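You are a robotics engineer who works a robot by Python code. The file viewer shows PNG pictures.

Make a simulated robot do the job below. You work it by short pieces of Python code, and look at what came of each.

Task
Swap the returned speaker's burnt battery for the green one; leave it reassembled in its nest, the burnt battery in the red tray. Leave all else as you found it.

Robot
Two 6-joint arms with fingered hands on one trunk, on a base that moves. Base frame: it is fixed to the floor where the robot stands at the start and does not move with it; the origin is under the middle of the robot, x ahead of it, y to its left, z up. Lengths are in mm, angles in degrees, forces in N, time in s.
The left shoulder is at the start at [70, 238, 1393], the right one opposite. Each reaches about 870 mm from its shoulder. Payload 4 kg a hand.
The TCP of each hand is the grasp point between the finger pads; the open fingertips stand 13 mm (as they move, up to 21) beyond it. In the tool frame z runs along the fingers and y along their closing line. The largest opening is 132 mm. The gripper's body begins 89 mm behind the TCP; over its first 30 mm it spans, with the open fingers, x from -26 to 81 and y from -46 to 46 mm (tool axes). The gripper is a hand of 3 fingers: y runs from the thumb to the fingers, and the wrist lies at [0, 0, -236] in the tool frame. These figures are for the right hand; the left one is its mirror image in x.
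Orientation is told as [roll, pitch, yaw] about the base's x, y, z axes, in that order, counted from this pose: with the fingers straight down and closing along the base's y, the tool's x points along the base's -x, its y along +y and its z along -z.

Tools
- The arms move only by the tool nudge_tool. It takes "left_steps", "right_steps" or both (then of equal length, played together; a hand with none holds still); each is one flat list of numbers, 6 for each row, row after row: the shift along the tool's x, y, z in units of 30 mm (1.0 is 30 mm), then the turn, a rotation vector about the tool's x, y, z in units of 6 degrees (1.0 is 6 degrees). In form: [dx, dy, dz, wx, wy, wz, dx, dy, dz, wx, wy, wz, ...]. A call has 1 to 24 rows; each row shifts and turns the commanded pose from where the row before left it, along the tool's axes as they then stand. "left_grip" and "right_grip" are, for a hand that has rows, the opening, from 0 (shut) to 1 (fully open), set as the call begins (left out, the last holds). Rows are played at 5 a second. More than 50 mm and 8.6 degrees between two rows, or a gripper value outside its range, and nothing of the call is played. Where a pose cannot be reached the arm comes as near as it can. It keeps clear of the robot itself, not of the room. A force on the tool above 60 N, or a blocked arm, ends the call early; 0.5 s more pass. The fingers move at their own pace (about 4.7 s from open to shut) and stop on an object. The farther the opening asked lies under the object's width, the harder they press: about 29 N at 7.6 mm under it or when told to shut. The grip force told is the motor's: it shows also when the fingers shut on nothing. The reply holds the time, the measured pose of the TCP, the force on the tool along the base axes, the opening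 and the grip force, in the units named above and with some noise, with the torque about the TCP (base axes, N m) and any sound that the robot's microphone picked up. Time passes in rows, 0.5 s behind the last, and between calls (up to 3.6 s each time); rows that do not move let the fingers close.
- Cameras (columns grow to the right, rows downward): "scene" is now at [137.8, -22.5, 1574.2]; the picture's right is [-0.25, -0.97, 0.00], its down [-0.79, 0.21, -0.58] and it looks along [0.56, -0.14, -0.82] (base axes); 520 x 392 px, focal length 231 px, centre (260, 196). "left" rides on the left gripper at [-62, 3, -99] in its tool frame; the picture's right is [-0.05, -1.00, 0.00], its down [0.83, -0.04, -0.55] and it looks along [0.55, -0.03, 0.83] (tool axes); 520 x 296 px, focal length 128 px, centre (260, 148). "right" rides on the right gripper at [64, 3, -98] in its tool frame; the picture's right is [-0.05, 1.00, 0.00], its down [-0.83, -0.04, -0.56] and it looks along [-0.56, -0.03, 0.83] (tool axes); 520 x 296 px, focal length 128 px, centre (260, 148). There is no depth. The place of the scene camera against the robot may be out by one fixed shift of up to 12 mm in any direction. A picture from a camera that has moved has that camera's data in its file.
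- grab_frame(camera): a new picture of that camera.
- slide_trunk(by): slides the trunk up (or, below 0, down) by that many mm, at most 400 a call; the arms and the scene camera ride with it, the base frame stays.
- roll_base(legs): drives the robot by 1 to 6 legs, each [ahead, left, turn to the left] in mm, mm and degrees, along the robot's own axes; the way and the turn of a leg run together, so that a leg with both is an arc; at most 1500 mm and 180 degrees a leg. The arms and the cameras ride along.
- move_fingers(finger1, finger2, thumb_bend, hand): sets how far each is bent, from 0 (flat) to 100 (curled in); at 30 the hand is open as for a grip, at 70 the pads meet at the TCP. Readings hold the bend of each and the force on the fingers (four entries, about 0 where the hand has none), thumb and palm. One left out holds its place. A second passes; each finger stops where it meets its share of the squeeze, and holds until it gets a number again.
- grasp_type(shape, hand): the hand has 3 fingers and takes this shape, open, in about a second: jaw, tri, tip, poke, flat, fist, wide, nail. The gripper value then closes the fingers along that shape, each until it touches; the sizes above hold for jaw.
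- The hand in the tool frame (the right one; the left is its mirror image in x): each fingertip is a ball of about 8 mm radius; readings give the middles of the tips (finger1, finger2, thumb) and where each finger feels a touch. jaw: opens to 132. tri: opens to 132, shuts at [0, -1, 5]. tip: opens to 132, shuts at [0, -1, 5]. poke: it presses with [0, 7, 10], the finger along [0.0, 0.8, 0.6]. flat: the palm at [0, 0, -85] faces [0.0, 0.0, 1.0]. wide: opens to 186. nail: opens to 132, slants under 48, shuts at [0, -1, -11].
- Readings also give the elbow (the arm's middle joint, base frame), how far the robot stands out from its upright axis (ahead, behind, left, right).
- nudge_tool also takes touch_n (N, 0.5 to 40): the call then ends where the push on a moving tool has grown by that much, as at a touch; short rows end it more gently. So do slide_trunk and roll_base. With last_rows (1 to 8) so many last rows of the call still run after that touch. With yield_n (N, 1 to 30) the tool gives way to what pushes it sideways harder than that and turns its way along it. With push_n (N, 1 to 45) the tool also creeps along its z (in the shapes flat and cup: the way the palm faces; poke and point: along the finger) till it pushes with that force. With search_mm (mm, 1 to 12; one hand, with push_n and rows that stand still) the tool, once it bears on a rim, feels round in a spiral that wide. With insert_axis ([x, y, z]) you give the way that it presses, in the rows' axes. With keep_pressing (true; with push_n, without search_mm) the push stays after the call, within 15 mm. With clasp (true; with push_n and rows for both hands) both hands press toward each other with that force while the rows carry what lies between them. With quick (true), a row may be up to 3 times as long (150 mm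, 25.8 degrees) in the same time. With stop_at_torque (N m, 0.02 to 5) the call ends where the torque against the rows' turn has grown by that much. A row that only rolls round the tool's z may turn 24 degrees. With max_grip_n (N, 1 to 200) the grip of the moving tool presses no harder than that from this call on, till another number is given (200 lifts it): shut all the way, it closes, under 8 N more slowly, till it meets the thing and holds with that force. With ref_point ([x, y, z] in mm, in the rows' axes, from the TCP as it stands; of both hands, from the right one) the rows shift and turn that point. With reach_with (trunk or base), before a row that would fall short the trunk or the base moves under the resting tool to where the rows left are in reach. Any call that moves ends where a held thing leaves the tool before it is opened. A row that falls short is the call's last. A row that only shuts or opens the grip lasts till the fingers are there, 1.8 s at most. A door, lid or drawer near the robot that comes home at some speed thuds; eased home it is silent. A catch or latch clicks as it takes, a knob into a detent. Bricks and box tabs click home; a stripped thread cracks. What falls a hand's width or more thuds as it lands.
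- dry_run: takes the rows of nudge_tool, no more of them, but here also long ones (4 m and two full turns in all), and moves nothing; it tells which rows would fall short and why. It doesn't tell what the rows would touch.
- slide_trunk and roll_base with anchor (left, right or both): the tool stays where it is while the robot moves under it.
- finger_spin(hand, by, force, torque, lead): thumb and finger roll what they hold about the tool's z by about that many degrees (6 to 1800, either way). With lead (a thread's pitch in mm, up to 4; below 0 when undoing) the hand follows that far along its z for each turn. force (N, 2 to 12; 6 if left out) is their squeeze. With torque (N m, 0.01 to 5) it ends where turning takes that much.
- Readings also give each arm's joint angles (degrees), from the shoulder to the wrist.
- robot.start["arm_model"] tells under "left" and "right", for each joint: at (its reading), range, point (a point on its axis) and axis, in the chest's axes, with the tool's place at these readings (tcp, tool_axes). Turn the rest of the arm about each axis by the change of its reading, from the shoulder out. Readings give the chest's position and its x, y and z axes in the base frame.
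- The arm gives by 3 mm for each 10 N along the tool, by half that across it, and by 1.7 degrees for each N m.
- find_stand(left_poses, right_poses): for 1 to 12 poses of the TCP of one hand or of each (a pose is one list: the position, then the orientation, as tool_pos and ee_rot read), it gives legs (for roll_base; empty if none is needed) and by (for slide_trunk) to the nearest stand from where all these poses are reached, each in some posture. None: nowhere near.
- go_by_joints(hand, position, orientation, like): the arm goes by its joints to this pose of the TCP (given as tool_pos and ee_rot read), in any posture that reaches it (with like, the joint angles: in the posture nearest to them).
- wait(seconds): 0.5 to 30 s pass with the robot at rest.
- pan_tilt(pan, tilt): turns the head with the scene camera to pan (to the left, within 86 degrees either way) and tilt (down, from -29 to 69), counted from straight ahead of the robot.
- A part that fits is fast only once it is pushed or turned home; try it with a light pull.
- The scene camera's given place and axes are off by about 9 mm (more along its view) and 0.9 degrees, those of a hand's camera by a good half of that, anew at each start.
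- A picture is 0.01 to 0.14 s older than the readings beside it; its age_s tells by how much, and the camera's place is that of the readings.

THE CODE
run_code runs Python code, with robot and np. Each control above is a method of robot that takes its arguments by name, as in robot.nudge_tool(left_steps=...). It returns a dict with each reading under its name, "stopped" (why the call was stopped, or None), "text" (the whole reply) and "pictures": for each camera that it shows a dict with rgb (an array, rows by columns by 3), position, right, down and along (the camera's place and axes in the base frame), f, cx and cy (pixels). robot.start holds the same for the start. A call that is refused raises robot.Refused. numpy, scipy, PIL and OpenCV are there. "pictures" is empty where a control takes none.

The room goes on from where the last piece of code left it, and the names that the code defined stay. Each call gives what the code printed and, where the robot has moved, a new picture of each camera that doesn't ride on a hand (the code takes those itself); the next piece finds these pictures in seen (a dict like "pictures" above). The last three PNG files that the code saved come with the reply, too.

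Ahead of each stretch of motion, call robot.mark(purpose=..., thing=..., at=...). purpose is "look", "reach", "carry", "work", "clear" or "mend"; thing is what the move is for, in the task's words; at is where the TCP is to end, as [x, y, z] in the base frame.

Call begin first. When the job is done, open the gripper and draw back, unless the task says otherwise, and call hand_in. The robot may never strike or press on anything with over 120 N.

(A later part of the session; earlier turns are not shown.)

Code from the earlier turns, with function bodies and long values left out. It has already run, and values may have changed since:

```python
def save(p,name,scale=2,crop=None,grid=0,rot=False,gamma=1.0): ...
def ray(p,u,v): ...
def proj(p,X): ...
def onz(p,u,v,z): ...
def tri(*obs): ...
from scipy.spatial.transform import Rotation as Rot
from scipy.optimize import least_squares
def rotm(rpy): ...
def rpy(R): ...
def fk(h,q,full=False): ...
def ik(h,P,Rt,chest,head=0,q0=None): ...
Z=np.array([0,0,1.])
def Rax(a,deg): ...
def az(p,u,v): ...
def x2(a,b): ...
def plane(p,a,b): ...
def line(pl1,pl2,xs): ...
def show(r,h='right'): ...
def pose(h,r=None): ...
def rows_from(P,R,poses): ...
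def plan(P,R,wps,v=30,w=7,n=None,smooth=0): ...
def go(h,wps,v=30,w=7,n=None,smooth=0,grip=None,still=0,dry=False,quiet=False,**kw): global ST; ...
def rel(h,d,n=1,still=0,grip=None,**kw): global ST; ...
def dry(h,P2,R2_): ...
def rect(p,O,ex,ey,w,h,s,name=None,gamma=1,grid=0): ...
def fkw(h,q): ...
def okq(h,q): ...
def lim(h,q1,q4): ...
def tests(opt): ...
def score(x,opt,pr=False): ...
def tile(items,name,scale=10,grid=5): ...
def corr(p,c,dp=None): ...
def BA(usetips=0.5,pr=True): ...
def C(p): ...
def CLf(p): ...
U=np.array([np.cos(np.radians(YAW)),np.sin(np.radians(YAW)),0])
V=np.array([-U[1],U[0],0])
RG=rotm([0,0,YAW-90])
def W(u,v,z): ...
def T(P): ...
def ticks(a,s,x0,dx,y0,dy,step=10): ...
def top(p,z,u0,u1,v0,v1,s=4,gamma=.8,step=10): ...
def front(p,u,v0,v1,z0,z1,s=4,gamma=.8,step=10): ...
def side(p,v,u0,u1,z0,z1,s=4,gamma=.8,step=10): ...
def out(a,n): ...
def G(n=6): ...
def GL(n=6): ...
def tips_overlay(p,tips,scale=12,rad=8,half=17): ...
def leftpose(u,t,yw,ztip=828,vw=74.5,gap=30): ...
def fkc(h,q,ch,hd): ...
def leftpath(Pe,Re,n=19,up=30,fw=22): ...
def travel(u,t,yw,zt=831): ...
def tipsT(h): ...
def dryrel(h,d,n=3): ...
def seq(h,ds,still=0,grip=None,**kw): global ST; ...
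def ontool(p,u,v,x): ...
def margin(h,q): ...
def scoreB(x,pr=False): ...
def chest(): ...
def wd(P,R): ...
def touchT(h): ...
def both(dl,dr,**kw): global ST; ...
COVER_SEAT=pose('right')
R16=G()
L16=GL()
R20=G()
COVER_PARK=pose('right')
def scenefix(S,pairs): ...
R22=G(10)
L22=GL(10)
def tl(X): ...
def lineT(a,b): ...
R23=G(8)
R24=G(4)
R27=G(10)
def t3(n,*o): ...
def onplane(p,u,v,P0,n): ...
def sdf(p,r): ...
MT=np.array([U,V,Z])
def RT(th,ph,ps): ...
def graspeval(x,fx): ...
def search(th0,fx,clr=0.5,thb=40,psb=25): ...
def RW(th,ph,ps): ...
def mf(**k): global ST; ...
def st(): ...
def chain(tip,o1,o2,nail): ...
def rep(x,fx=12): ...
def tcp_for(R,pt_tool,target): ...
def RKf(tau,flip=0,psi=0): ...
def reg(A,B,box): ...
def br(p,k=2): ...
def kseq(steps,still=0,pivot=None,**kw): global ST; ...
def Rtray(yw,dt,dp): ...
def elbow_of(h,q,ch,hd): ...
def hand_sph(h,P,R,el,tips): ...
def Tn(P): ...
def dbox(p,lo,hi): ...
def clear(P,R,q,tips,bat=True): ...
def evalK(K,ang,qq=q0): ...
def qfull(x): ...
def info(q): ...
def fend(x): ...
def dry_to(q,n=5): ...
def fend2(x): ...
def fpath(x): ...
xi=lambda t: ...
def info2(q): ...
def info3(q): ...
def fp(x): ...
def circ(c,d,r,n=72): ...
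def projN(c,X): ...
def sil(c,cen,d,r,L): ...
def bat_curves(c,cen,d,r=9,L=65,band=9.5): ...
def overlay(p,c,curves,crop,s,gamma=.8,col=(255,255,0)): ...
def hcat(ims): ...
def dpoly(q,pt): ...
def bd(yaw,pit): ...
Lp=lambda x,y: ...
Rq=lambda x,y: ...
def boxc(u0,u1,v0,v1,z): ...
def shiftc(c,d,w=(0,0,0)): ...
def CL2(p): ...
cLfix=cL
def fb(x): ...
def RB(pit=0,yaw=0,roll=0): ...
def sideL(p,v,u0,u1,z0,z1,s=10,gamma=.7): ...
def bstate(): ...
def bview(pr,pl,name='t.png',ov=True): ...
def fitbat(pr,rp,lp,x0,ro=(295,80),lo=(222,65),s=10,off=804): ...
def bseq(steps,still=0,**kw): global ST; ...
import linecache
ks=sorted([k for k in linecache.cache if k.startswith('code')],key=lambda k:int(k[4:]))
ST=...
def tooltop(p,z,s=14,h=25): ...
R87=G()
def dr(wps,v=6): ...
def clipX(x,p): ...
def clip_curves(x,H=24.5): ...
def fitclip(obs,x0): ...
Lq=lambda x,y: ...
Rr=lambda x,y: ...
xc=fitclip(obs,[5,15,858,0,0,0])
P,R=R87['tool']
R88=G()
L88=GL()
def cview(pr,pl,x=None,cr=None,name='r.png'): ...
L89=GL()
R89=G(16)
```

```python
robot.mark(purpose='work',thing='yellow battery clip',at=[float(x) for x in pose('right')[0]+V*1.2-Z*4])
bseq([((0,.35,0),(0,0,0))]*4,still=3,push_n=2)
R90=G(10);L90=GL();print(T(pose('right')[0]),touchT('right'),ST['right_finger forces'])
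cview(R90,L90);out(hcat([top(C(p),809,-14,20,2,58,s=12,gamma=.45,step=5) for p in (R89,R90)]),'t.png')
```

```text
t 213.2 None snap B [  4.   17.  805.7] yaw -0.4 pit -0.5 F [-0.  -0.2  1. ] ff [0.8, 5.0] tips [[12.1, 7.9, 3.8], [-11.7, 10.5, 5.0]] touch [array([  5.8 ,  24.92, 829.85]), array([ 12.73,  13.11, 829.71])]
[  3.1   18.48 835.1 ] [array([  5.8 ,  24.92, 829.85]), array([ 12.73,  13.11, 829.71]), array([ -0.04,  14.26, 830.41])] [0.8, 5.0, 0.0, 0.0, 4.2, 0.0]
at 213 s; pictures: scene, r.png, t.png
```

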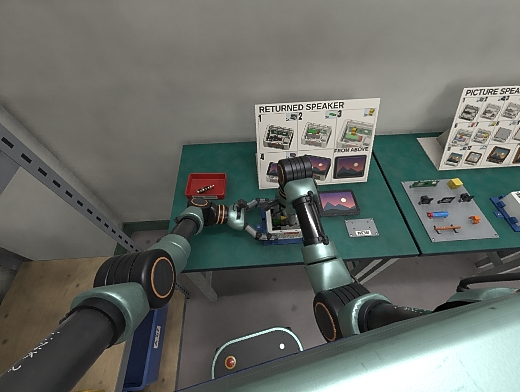

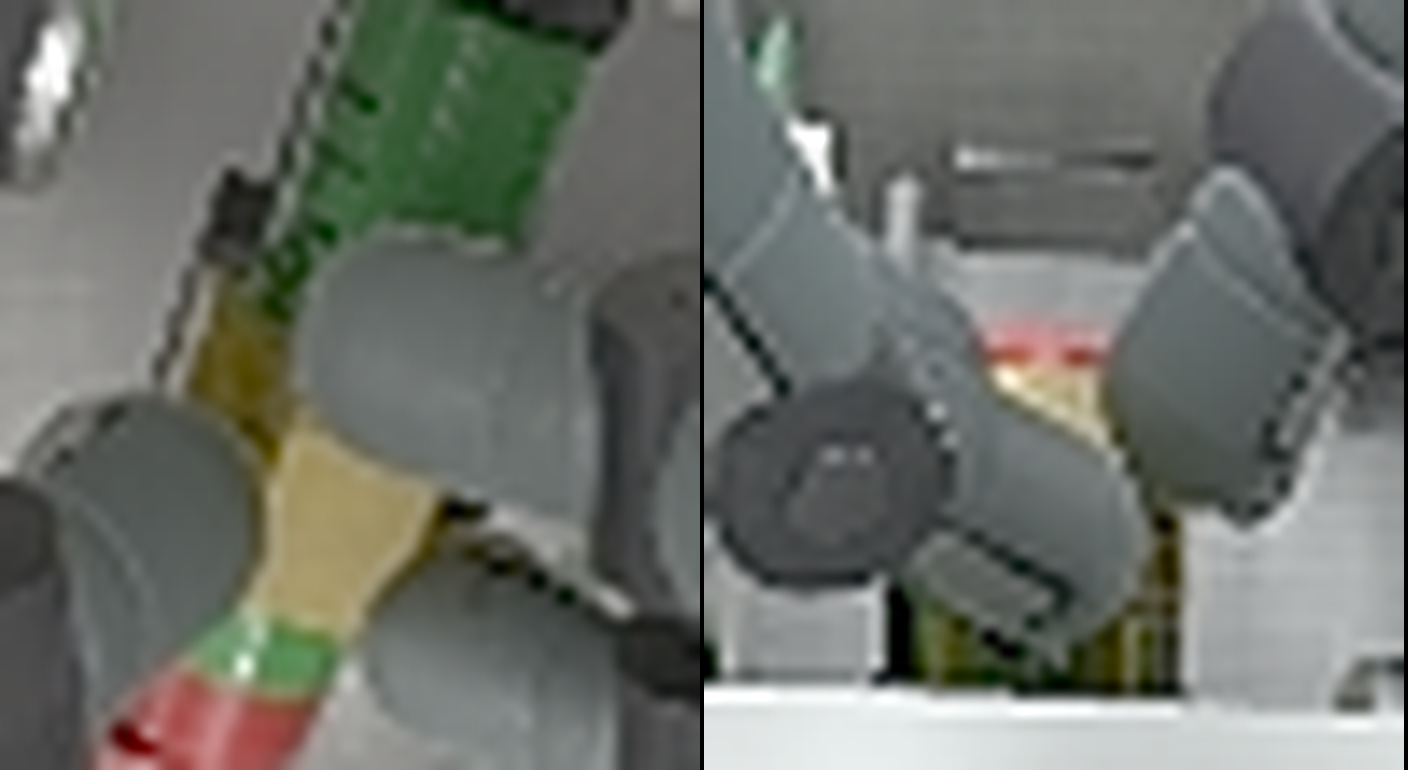

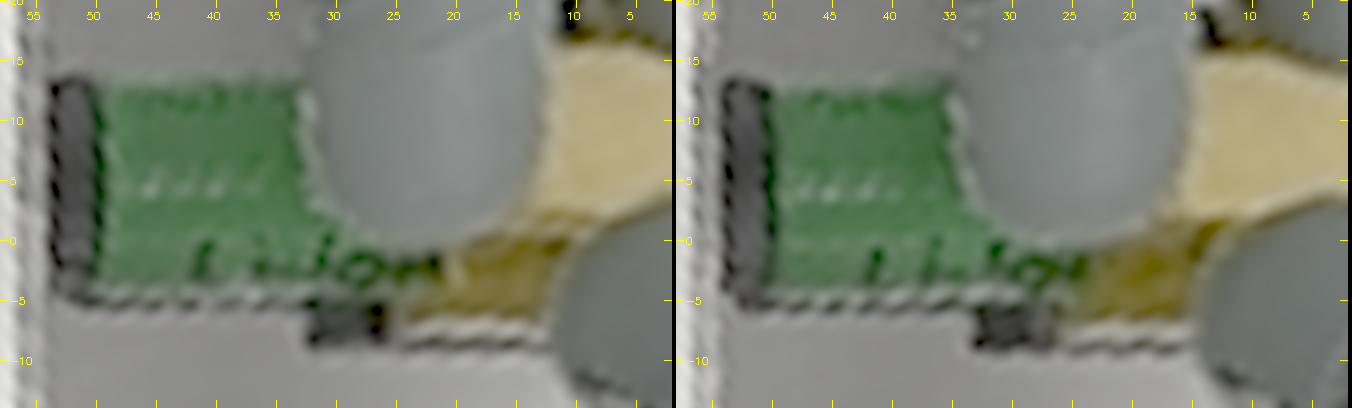

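```python
bseq([((0,0,.55),(0,0,0))]*2,still=3)
L91=GL();print(reg(L90,L91,(253,104,260,109)),ST['right_finger forces'])
```

```text
t 214.2 None None B [  3.8  17.  805.7] yaw -0.2 pit -0.6 F [ 1.4 -0.6 -0.2] ff [0.8, 5.1] tips [[12.7, 9.0, 5.0], [-11.7, 10.5, 5.0]] touch [array([  6.23,  25.59, 830.37]), array([ 11.98,  13.58, 830.3 ])]
[-0.07, 0.35] [0.8, 5.1, 0.0, 0.0, 3.9, 0.0]
at 214 s; pictures: scene
```

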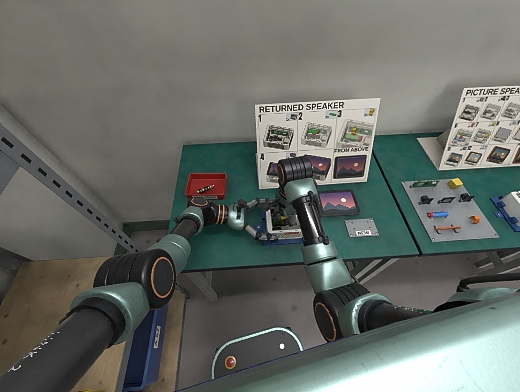

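```python
bseq([((.2,-.1,.5),(0,0,0))]*2,still=3)
L92=GL();print(reg(L90,L92,(253,104,260,109)),ST['right_finger forces']);tile([(L90,(240,95,272,130),12),(L92,(240,95,272,130),12),(L22,(240,95,272,130),12)],'t.png')
```

```text
t 215.3 None None B [  3.9  16.2 805.7] yaw -0.2 pit -0.6 F [ 0.2  0.4 -2.5] ff [1.0, 4.8] tips [[12.1, 6.5, 3.4], [-11.7, 10.5, 5.0]] touch [array([  5.04,  25.99, 829.57]), array([ 12.01,  12.25, 828.87])]
[0.17, -0.39] [1.0, 4.8, 0.0, 0.0, 5.3, 0.0]
at 215 s; pictures: scene, t.png
```

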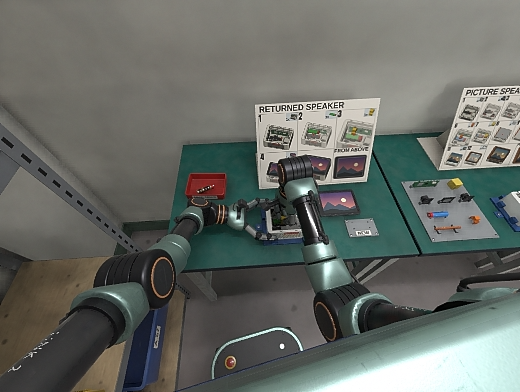

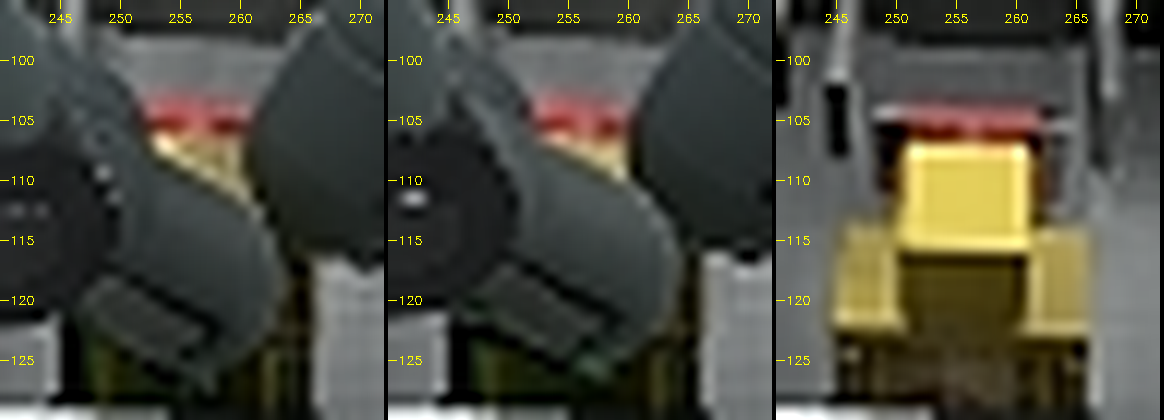

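```python
robot.mark(purpose='clear',thing='yellow battery clip',at=[float(x) for x in W(5,8,872)])
bseq([((0,0,-1.0),(0,0,0))],still=3,right_grip=13.5/132);print(ST['right_finger forces'],ST['right_fingertips'],ST['right_finger_gap'])
R93=G();L93=GL();cview(R93,L93)
```

```text
t 216.5 None None B [  4.2  16.  806.1] yaw -0.2 pit -0.6 F [-0.2  0.1 -0.2] ff [0.0, 0.0] tips [[12.3, 14.1, 5.2], [-11.7, 15.2, 5.2]] touch []
[0.0, 0.0, 0.0, 0.1, 0.1, 0.0] [[12.3, 14.1, 5.2], [-11.7, 15.2, 5.2], [-0.3, -15.6, 4.2]] 13.2
at 217 s; pictures: scene, r.png
```

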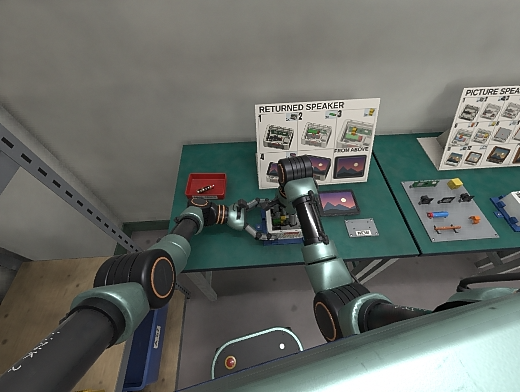

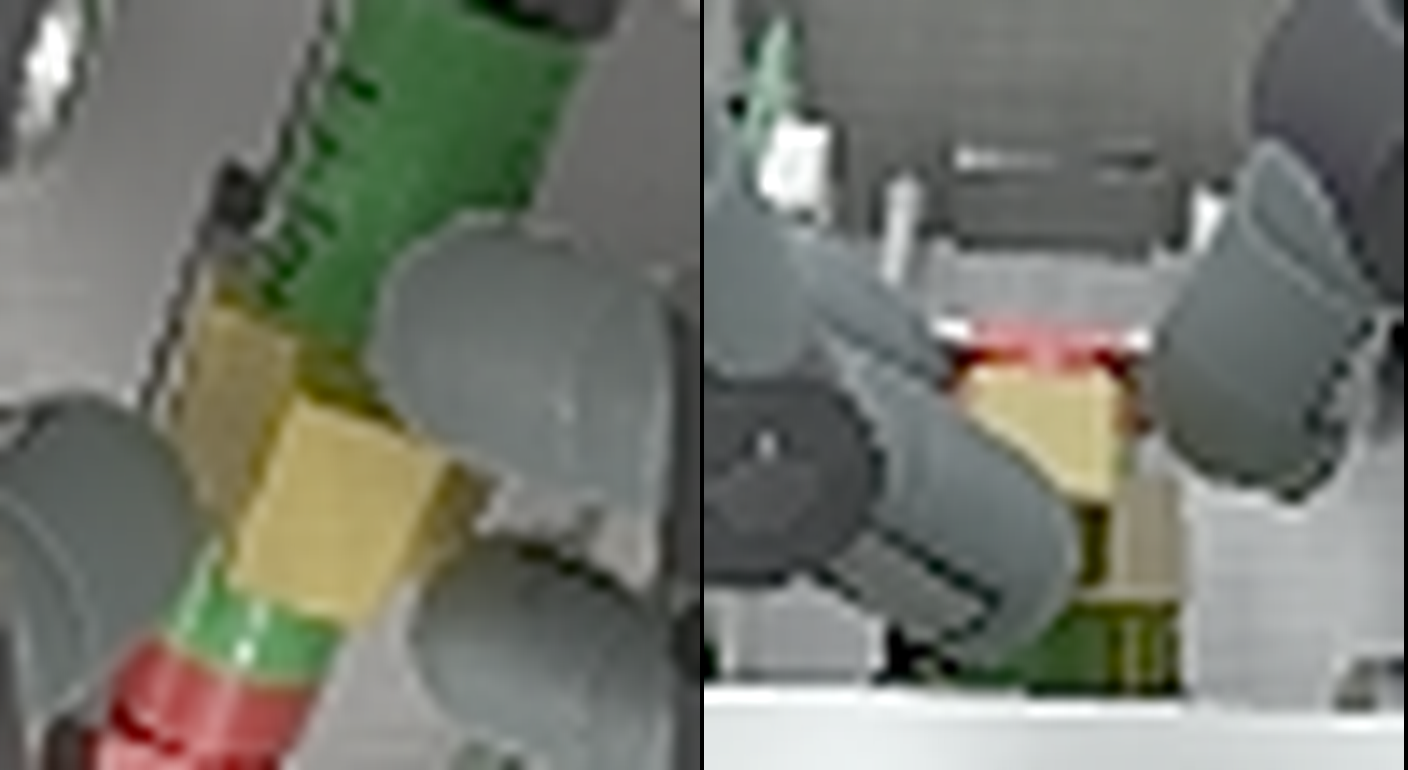

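```python
P,R=pose('right')
wps=[(P+Z*13,R),(W(6,2,866),Rax(Z,18)@RG),(W(14,-28,878),Rax(Z,10)@RG)]
go('right',wps,v=11,smooth=.6);print(ST.get('heard'),T(pose('right')[0]))
R94=G(10);L94=GL(10)
tile([(L94,(225,80,290,135),10),(L22,(225,80,290,135),10)],'t.png');out(hcat([top(C(R94),815,-55,55,-75,75,s=4.5),top(C(R22),815,-55,55,-75,75,s=4.5)]),'r.png')
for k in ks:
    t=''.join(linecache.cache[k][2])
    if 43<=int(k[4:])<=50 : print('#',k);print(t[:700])
```

```text
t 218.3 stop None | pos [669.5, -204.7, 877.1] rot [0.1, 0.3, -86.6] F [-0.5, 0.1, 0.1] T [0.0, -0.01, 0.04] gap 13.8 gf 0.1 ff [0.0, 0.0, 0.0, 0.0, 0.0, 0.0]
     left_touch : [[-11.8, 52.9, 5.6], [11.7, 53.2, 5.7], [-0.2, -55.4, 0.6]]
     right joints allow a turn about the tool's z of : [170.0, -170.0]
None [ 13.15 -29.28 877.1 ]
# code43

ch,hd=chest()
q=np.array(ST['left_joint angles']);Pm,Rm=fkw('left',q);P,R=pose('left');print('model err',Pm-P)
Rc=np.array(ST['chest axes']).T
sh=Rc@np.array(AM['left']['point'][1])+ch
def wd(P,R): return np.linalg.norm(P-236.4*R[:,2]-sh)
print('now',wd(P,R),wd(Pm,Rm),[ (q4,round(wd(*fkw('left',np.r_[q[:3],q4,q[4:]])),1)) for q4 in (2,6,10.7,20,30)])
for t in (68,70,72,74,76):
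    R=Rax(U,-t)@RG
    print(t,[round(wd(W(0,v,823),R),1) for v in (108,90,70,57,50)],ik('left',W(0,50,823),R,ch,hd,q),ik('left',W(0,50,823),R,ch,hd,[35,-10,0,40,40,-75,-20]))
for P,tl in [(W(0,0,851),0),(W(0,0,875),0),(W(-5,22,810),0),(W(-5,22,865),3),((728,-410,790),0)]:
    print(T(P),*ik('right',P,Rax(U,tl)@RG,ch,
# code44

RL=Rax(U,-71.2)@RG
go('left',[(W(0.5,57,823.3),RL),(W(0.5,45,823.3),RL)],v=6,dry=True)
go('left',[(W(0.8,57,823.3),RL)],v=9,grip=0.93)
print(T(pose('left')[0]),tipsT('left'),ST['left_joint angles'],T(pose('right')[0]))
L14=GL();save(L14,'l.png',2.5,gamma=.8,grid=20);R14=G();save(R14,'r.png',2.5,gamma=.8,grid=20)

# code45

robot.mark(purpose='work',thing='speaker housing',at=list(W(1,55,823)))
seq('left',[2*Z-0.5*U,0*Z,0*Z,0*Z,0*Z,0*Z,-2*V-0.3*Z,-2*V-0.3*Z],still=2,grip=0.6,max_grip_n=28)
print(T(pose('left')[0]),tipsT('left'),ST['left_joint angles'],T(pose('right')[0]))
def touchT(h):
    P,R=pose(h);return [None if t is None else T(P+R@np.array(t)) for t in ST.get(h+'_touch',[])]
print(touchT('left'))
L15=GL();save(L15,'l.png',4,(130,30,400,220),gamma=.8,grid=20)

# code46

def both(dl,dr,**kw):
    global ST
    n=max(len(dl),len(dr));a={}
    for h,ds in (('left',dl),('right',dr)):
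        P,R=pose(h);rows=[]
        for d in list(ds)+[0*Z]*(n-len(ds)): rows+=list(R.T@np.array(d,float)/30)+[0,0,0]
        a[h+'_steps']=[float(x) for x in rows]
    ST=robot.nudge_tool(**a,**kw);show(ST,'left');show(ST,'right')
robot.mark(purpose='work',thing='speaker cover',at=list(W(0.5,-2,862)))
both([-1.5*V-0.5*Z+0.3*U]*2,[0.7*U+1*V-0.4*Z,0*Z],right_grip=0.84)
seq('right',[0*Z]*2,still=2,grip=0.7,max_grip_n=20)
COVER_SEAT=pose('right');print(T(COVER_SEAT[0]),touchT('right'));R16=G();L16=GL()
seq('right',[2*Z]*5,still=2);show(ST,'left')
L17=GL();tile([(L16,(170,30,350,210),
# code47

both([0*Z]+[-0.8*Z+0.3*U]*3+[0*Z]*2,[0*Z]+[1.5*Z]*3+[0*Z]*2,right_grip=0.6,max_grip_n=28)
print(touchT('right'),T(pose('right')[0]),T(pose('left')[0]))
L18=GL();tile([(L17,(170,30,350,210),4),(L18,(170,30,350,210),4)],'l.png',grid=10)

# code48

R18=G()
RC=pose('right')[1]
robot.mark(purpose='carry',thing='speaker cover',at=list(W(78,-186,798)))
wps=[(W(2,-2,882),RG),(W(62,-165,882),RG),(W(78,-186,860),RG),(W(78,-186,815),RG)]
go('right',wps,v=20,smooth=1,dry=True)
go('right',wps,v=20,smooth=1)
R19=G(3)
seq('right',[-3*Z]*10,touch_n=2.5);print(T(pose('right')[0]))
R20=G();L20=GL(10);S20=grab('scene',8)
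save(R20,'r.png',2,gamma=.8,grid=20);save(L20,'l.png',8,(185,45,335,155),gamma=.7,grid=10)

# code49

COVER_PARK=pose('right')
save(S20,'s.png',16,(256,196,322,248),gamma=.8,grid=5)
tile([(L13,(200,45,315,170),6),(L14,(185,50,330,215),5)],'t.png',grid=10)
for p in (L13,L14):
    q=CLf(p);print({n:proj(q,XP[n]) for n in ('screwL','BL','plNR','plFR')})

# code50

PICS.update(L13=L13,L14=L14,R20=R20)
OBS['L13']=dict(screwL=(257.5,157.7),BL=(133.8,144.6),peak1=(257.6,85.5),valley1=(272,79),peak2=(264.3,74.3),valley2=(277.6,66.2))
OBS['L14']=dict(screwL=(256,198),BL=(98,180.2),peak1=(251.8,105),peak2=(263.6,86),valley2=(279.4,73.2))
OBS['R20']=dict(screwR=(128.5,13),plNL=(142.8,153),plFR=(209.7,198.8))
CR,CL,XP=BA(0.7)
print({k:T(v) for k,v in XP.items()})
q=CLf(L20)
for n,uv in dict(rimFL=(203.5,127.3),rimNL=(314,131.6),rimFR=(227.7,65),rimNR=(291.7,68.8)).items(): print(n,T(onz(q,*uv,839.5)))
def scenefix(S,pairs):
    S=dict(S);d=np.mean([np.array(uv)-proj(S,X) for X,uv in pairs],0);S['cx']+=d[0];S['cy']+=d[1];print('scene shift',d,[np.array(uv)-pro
at 218 s; pictures: scene, t.png, r.png
```

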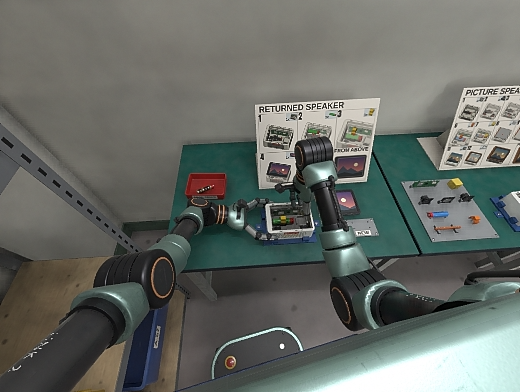

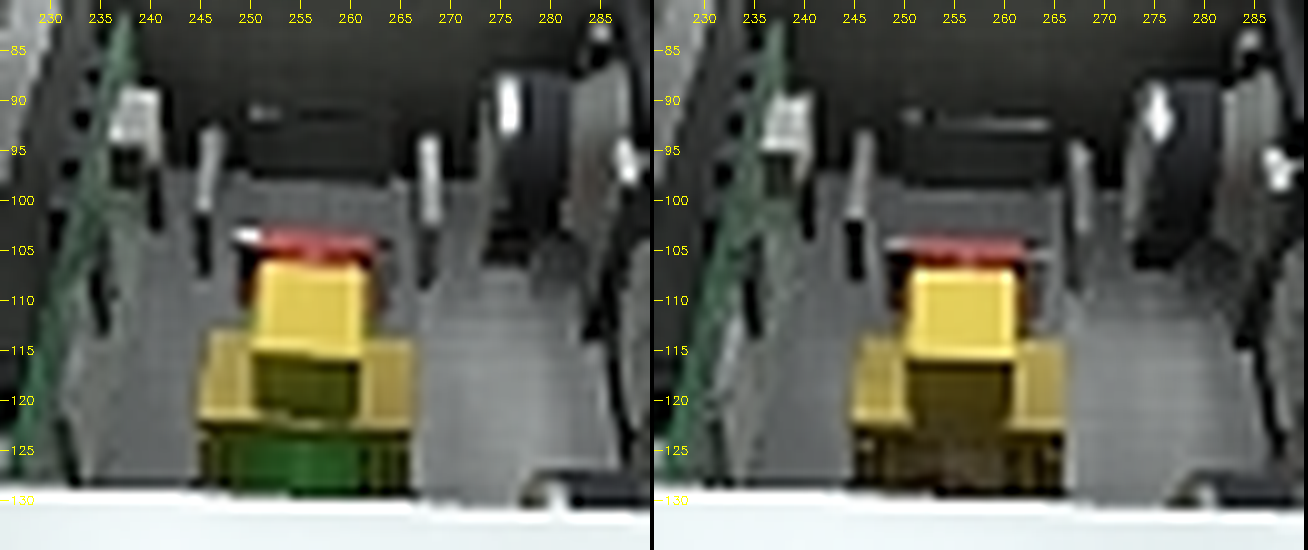

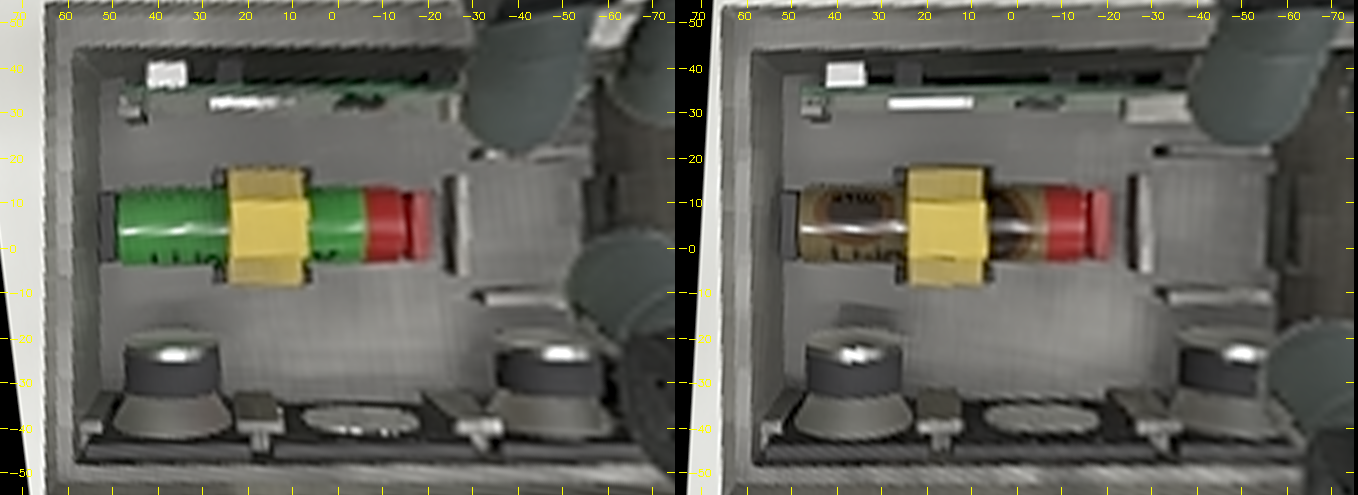

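```python
robot.mark(purpose='reach',thing='speaker cover',at=[float(x) for x in COVER_PARK[0]])
print(T(COVER_PARK[0]),rpy(COVER_PARK[1]),T(COVER_SEAT[0]),rpy(COVER_SEAT[1]))
wps=[(W(45,-115,875),RG),(W(75,-186,852),RG),(W(76.5,-190,822),RG)]
go('right',wps,n=17,smooth=1.2,v=20,grip=120/132,max_grip_n=28);print(T(pose('right')[0]))
R95=G(8);save(R95,'r.png',2.5)
out(hcat([top(C(R95),796,10,145,-280,-100,s=3.8),top(C(R20),796,10,145,-280,-100,s=3.8)]),'t.png')
```

```text
[  76.45 -190.07  797.2 ] [ -0.1   0.  -96.6] [  0.55   0.47 851.2 ] [  0.2   0.3 -96.7]
t 222.2 stop None | pos [714.4, -369.6, 823.3] rot [0.0, -0.2, -96.4] F [0.3, 0.1, -0.3] T [-0.01, 0.03, -0.01] gap 118.3 gf 0.0 ff [0.0, 0.0, 0.0, 0.0, 0.1, 0.1]
     left_touch : [[-11.6, 51.7, 4.3], [11.7, 52.4, 6.3], [-0.9, -55.9, 0.3]]
     right joints allow a turn about the tool's z of : [160.0, -170.0]
[  76.71 -187.93  823.3 ]
at 222 s; pictures: scene, r.png, t.png
```

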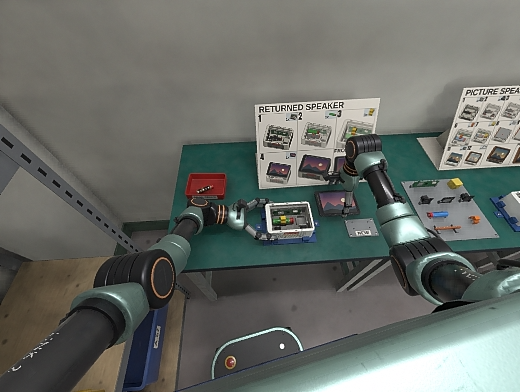

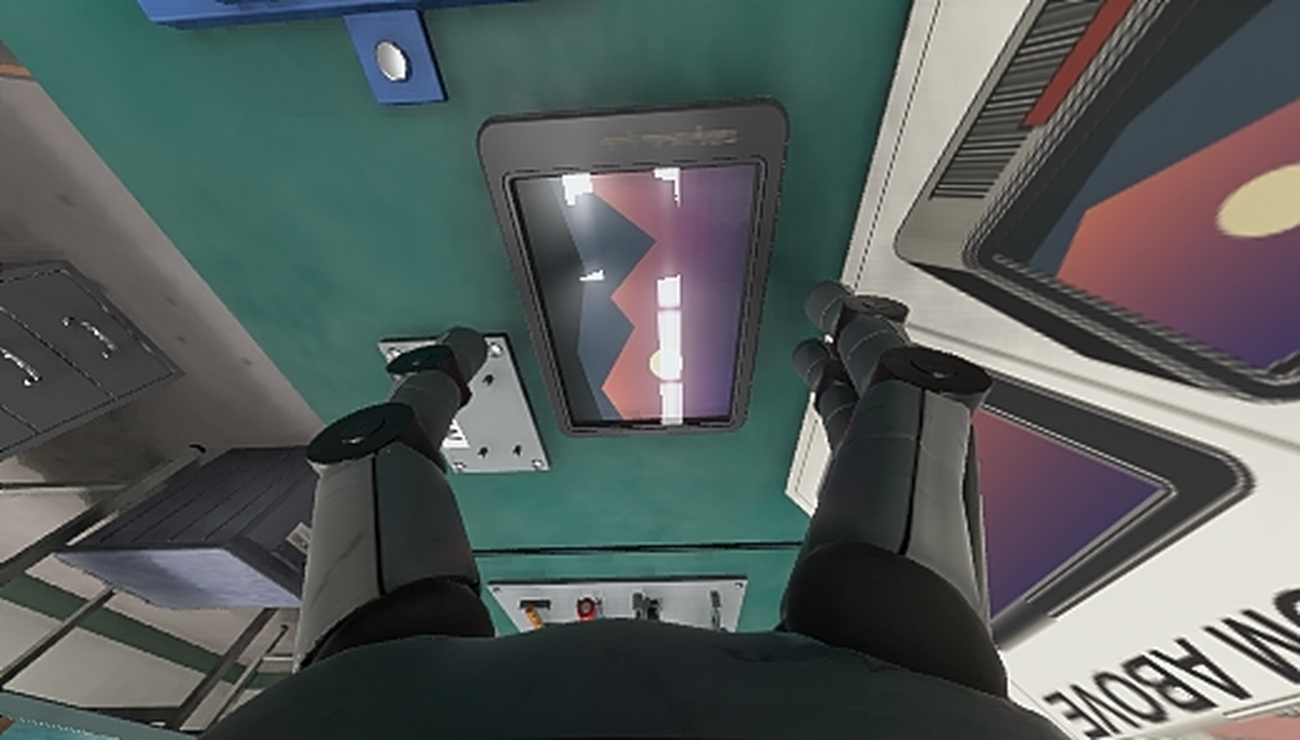

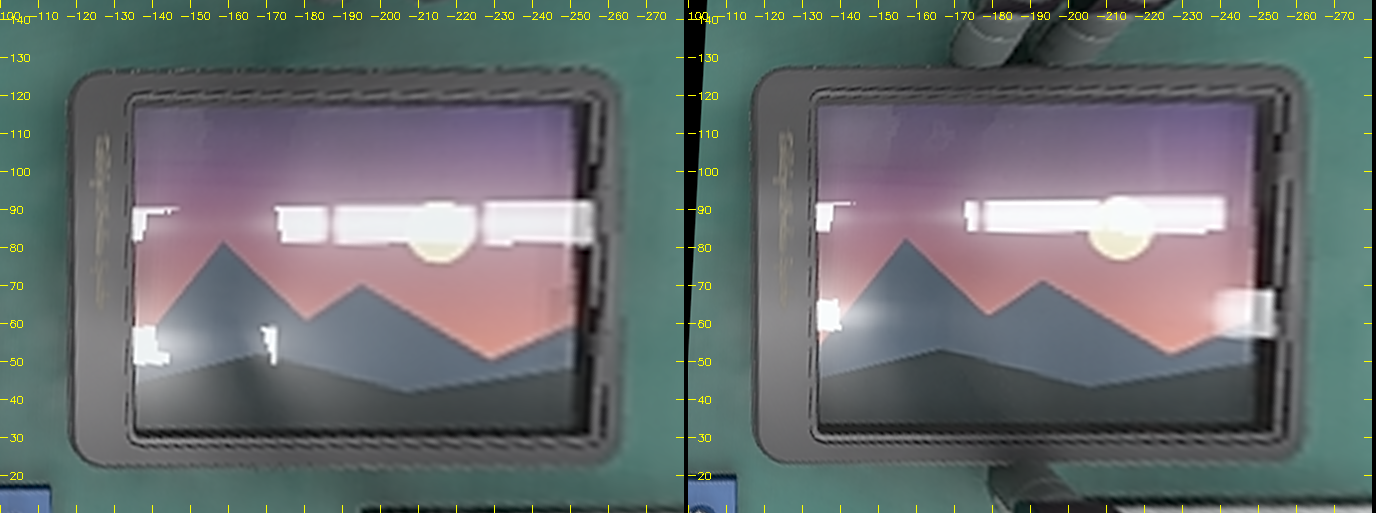

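```python
go('right',[(W(75.7,-191,812),RG),(W(75.7,-191,797.3),RG)],v=7,still=1)
if not ST['stopped'] and np.linalg.norm(ST['right_contact_force'])<3:
    seq('right',[0*Z]*3,still=2,grip=0.6,max_grip_n=24);print(T(pose('right')[0]),touchT('right'))
R96=G(8)
def toolv(p,z,s=4,hx=85,hy=70):
    P,R=p['tool'];return ticks(rect(C(p),P+R@np.array([hx,-hy,z]),R[:,1],-R[:,0],2*hy,2*hx,s,gamma=.8),s,-hy,1,hx,-1,10)
out(hcat([toolv(R96,1,3.4),toolv(R16,1,3.4),toolv(R20,1,3.4)]),'t.png')
```

```text
t 223.5 stop None | pos [712.2, -373.9, 797.3] rot [0.0, 0.3, -97.0] F [0.4, 0.3, -0.1] T [0.01, -0.03, 0.02] gap 118.3 gf 0.1 ff [0.0, 0.0, 0.1, 0.0, 0.0, 0.1]
     left_touch : [[-12.2, 51.9, 5.0], [11.5, 53.4, 5.6], [-0.1, -56.2, -0.2]]
     right joints allow a turn about the tool's z of : [160.0, -170.0]
t 225.2 stop None | pos [712.0, -374.7, 795.9] rot [-0.3, 0.3, -96.9] F [0.1, 0.1, 1.4] T [0.03, 0.16, 0.0] gap 100.8 gf 23.6 ff [11.5, 11.7, 0.0, 0.0, 24.1, 0.0]
     left_mean force : [-3.07, 1.57, 4.33]
     left_touch : [[-11.5, 51.6, 4.8], [11.3, 53.4, 5.6], [0.0, -56.0, 0.0]]
     right_mean force : [-0.36, -0.12, 0.78]
     right_touch : [[11.3, 53.0, 4.9], [-12.6, 53.7, 5.3], [-0.5, -55.1, 3.4]]
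     right joints allow a turn about the tool's z of : [160.0, -170.0]
[  74.91 -193.27  795.9 ] [array([ 127.94, -182.22,  790.78]), array([ 128.52, -206.12,  790.25]), array([  19.79, -193.47,  792.79])]
at 225 s; pictures: scene, t.png
```

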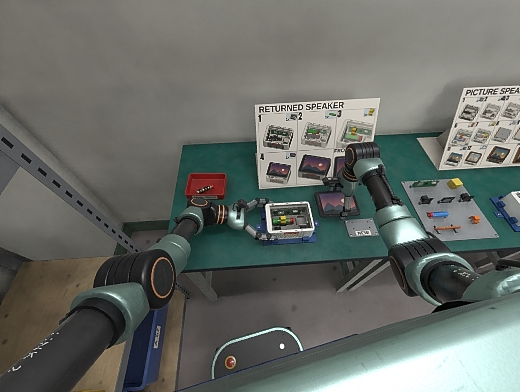

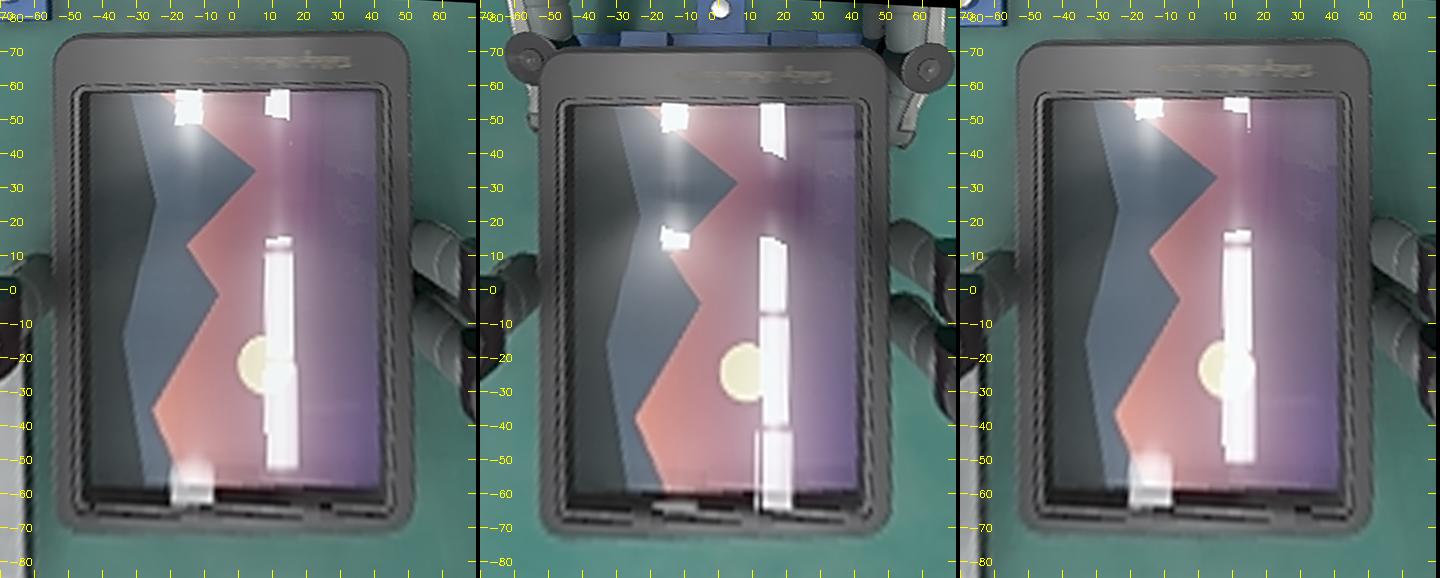

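```python
P,R=pose('right')
robot.mark(purpose='carry',thing='speaker cover',at=[float(x) for x in W(1,-2,850)])
wps=[(P+Z*45,R),(W(62,-168,876),RG),(W(3,-8,880),RG),(W(1,-2,864),RG)]
d=robot.dry_run(right_steps=rows_from(P,R,plan(P,R,wps,v=18,smooth=1)))['text'];print(d)
if 'every row' in d:
    go('right',wps,v=18,smooth=1,still=2);print(T(pose('right')[0]),touchT('right'))
    R97=G(10);L97=GL(10);save(R97,'r.png',2.5);tile([(L97,(170,30,350,190),4),(L16,(170,30,350,190),4)],'l.png',grid=10)
    out(hcat([toolv(R97,1,5),toolv(R16,1,5)]),'t.png')
```

```text
every row is in reach
right fingertips at the last pose, as now bent (base frame): [[720.0, -169.0, 859.0], [717.0, -193.0, 859.0], [600.0, -168.0, 859.0]]
t 228.9 stop None | pos [660.8, -174.8, 864.9] rot [0.1, -0.2, -96.5] F [-0.7, -0.6, -1.1] T [0.04, 0.0, 0.0] gap 100.7 gf 23.6 ff [11.8, 11.7, 0.1, 0.0, 23.3, 0.0]
     left_mean force : [-2.2, 1.03, 4.01]
     left_touch : [[-12.5, 52.3, 4.9], [11.4, 52.4, 6.9], [0.2, -56.1, 0.0]]
     right_mean force : [0.22, 0.03, -1.68]
     right_touch : [[11.2, 52.9, 5.0], [-11.9, 53.7, 4.7], [0.2, -54.5, 4.3]]
     right joints allow a turn about the tool's z of : [160.0, -180.0]
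[  1.07  -0.58 864.9 ] [array([ 53.96,  10.69, 859.95]), array([ 54.8 , -12.4 , 860.34]), array([-53.42,  -0.49, 860.5 ])]
at 229 s; pictures: scene, r.png, l.png, t.png
```

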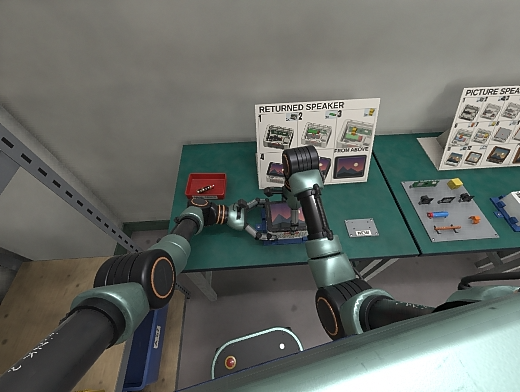

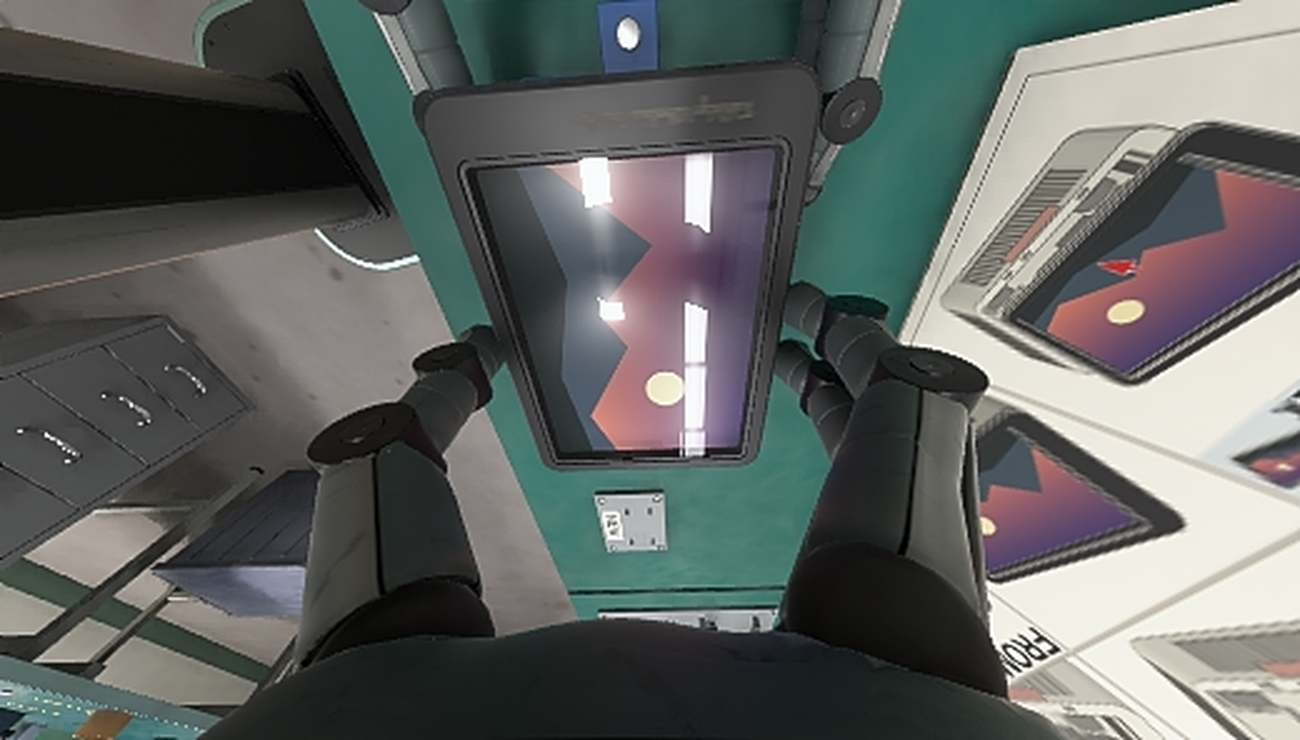

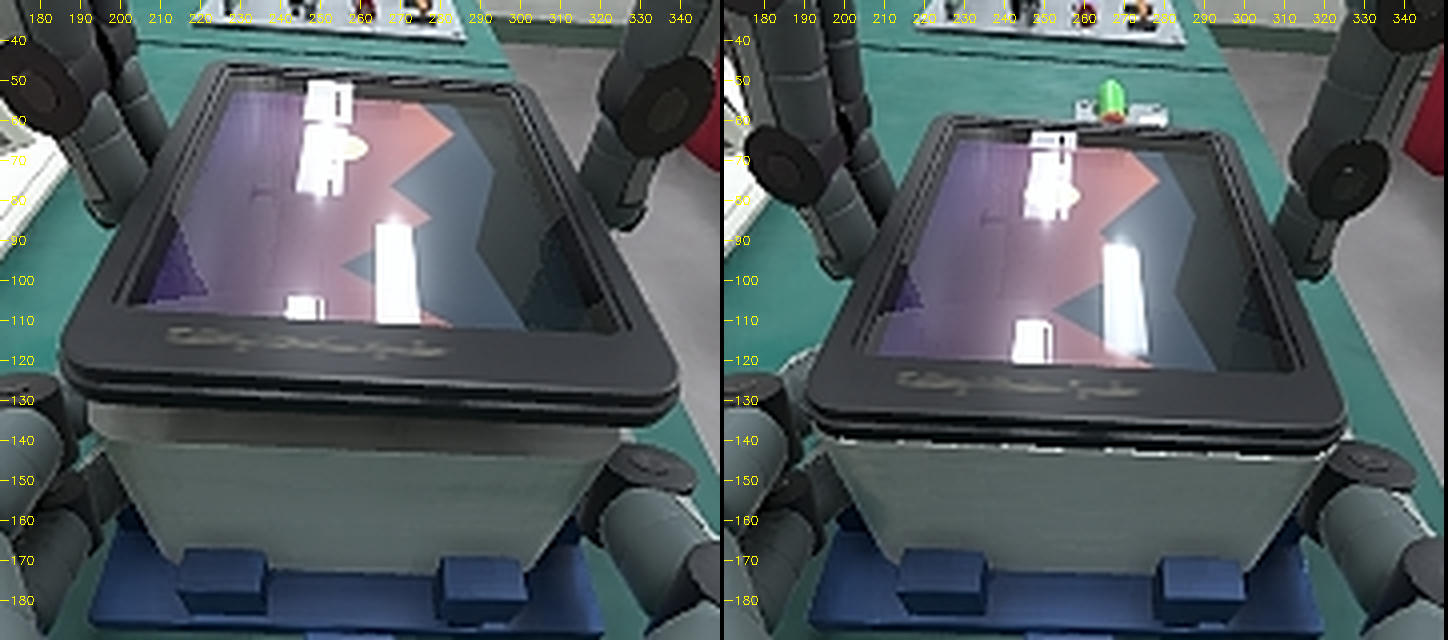

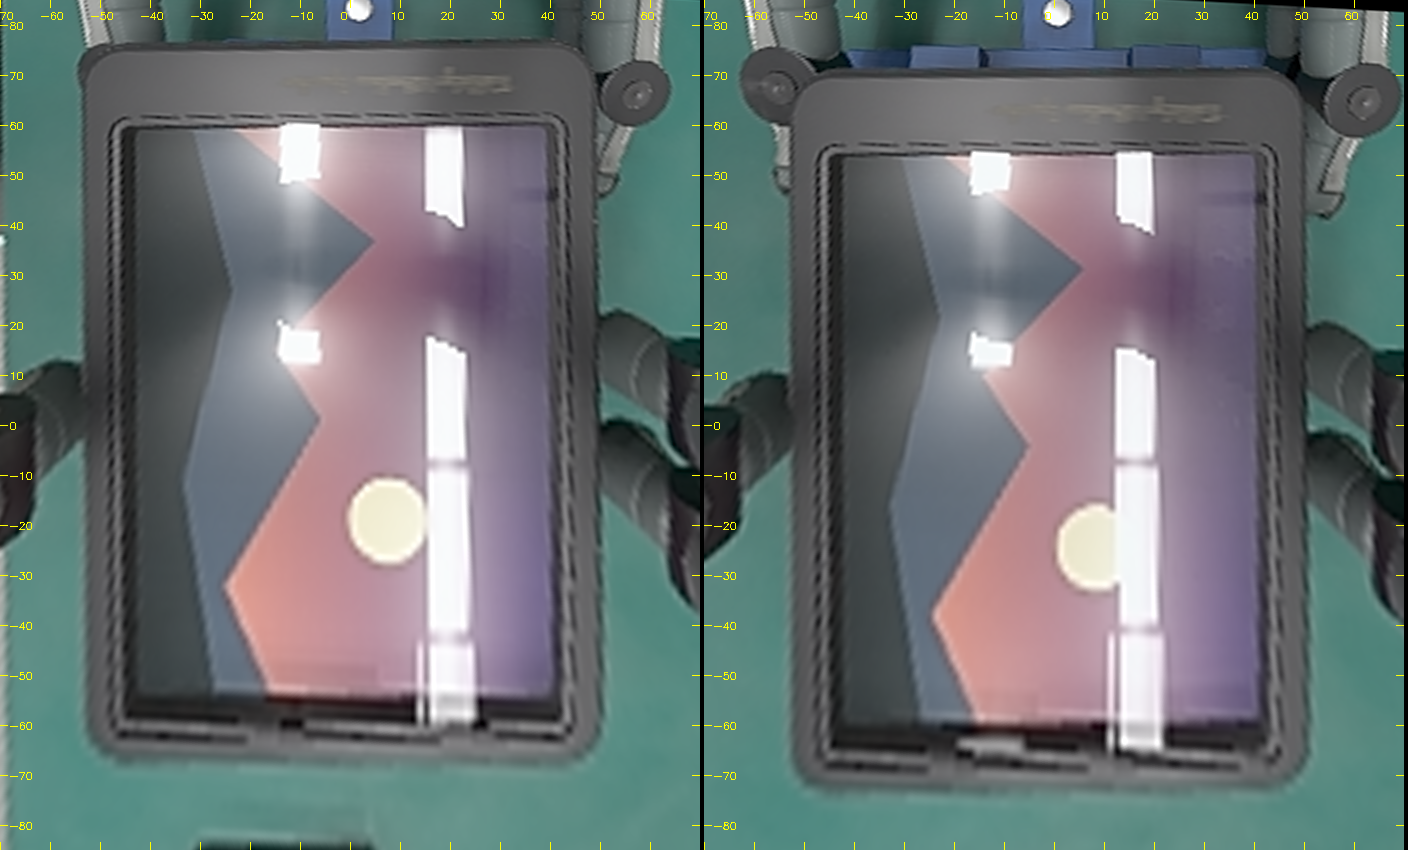

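```python
from scipy.ndimage import map_coordinates,gaussian_filter
def tpx(p,x,y,off=0):   # pixel in the tool view -> camera pixel
    P,R=p['tool'];return projN(C(p),P+R@np.array([85-y/5,-70+(x-off)/5,1]))[0]
lpx=lambda x,y,off=0:np.array([170+(x-off)/4,30+y/4])
print('housing shift',reg(L16,L97,(200,146,232,166)),reg(L16,L97,(290,148,318,168)),reg(L16,L97,(210,163,242,182)),reg(L16,L97,(275,165,305,185)))
dpx=np.array([.45,-.1])
c16=dict(cLfix);c16['cx']=c16['cx']-dpx[0];c16['cy']=c16['cy']-dpx[1]
F={'peak1':((375,241),(1083,268),(340,265),(1052,309)),'peak2':((321,419),(1029,446),(390,186),(1099,233)),'val2':((226,586),(932,614),(454,133),(1160,181)),
'r1':((232,290),(941,317),(477,250),(1176,295)),'r2':((184,488),(890,514),(494,170),(1195,217)),
'cNL':((124,127),(831,154),(619,331),(1297,372)),'cFL':((556,124),(1265,153),(127,304),(862,355))}
A=[];B=[]
for n,(r1,r0,l1,l0) in F.items():
    a,ea=tri((C(R16),*tpx(R16,*r0,704)),(c16,*lpx(*l0,724)));b_,eb=tri((C(R97),*tpx(R97,*r1)),(cLfix,*lpx(*l1)));A.append(a);B.append(b_);print(n,T(a),(MT@(b_-a)).round(1),ea,eb)
A=np.array(A);B=np.array(B);r_,_=Rot.align_vectors(B-B.mean(0),A-A.mean(0));c0=W(0.5,0,846)
print('rot',MT@np.degrees(r_.as_rotvec()),'shift',MT@(B.mean(0)+r_.apply(c0-A.mean(0))-c0))
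```

```text
housing shift [0.81, 0.3] [0.81, 0.29] [1.16, -0.04] [1.15, -0.01]
peak1 [  7.27  30.24 843.38] [-1.4  4.7 14.3] [array([ 1. , -0.1]), array([0.9, 0. ])] [array([-0.2,  0. ]), array([-0.2, -0. ])]
peak2 [ -4.39  -8.31 842.14] [-1.2  5.2 15.2] [array([ 0.8, -0.1]), array([ 0.7, -0. ])] [array([-0.2,  0. ]), array([-0.2, -0. ])]
val2 [-25.16 -44.46 841.75] [-0.5  6.2 16.1] [array([ 0.9, -0.2]), array([ 0.8, -0.1])] [array([-0.1,  0. ]), array([-0.1,  0. ])]
r1 [-23.82  19.25 841.59] [-1.1  4.9 14.9] [array([ 0.5, -0. ]), array([ 0.5, -0.1])] [array([-0.4, -0. ]), array([-0.4,  0. ])]
r2 [-34.58 -23.65 840.81] [-0.6  5.1 15.4] [array([ 0.9, -0.1]), array([ 0.8, -0.2])] [array([-0.2,  0. ]), array([-0.2,  0. ])]
cNL [-44.19  54.65 848.7 ] [-0.9  4.3 13.6] [array([0.8, 0.1]), array([ 0.6, -0.1])] [array([-0.4, -0.1]), array([-0.3,  0. ])]
cFL [ 44.54  54.89 847.9 ] [-2.6  4.7 15.6] [array([ 1.1, -0.3]), array([0.9, 0.1])] [array([-0.5,  0.2]), array([-0.5, -0.1])]
rot [-1.1  -1.05  0.35] shift [-1.18  5.13 15.47]
at 229 s; pictures: none, as the robot has not moved
```

```python
P,R=R97['tool'];KB=R.T@(W(0.5-1.1,5.1,846+15.5)-P);DB=R.T@bd(.35,-1.1)
bseq([((.5,-2.55,-2.2),(.5,.4,-.17))]*2,still=2)
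R98=G(10);L98=GL(10)
def hp(p):
    a=np.log(np.asarray(p['rgb'],float)+12);return gaussian_filter(a,(.7,.7,0))-gaussian_filter(a,(2.5,2.5,0))
def samp(a,q): return np.stack([map_coordinates(a[...,k],[q[:,1]-.5,q[:,0]-.5],order=1,mode='nearest') for k in range(3)],1)
def glare(p): return gaussian_filter((np.asarray(p['rgb']).min(2)>235).astype(float),2.0)[...,None]*np.ones(3)
def grid3(us,vs,zs): return np.array([W(u,v,z) for u in us for v in vs for z in zs])
XS=grid3(np.arange(-40,41,1.),np.arange(-56,46,1.5),[842.0])
XT=np.array([x for x in grid3(np.arange(-49,50,1.),np.arange(-70,70,1.),[848.5]) if abs(T(x)[0])>42 or T(x)[1]>52 or T(x)[1]<-64])
XCv=np.vstack([XS,XT])
XH=np.vstack([grid3(np.arange(-54,55,1.),[74.],np.arange(800,836,1.))])
def rig(x,X,c0=W(.5,0,846)): return c0+(X-c0)@Rot.from_rotvec(np.radians(x[3]*U+x[4]*V+x[5]*Z)).as_matrix().T+x[0]*U+x[1]*V+x[2]*Z
def dense(pairs,x0):
    D=[]
    for p0,c0_,p1,c1_ in pairs:
        q=projN(c0_,XCv);ok=(samp(glare(p0),q)[:,0]<.01)&(samp(glare(p1),projN(c1_,rig(x0,XCv)))[:,0]<.01);D.append((XCv[ok],samp(hp(p0),q[ok]),hp(p1),c1_))
    f=lambda x:np.concatenate([(samp(h,projN(c,rig(x,X)))-v).ravel() for X,v,h,c in D])
    s=least_squares(lambda y:f(y-50),np.array(x0,float)+50,diff_step=1e-3,loss='soft_l1',f_scale=.03);return (s.x-50).round(2),round(s.cost,1)
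c16=dict(cLfix);c16['cx']=c16['cx']-.7;c16['cy']=c16['cy']-.3
print('housing',reg(L97,L98,(200,146,232,166)),reg(L97,L98,(290,148,318,168)))
print('L',dense([(L16,c16,L98,cLfix)],[0,0,11,0,0,0]));print('R',dense([(R16,C(R16),R98,C(R98))],[0,0,11,0,0,0]));print('both',dense([(L16,c16,L98,cLfix),(R16,C(R16),R98,C(R98))],[0,0,11,0,0,0]))
tile([(L98,(170,30,350,190),4),(L16,(170,30,350,190),4)],'l.png',grid=10)
```

```text
t 229.8 None None B [  1.    0.6 856.4] yaw -0.0 pit -0.1 F [-0.   0.2 -1.2] ff [11.6, 11.7] tips [[11.4, 57.7, 4.9], [-11.6, 58.0, 5.0]] touch [array([ 55.62,   5.29, 853.18]), array([ 55.41, -17.22, 854.07])]
housing [0.03, -0.0] [-0.0, 0.0]
L (array([-0.65, -2.15,  9.27, -0.75,  0.19, -0.13]), np.float64(8.9))
R (array([ 0.02, -1.96,  9.24, -0.53, -0.01, -0.06]), np.float64(10.2))
both (array([-0.01, -1.95,  9.37, -0.65,  0.27, -0.06]), np.float64(22.8))
at 230 s; pictures: scene, l.png
```

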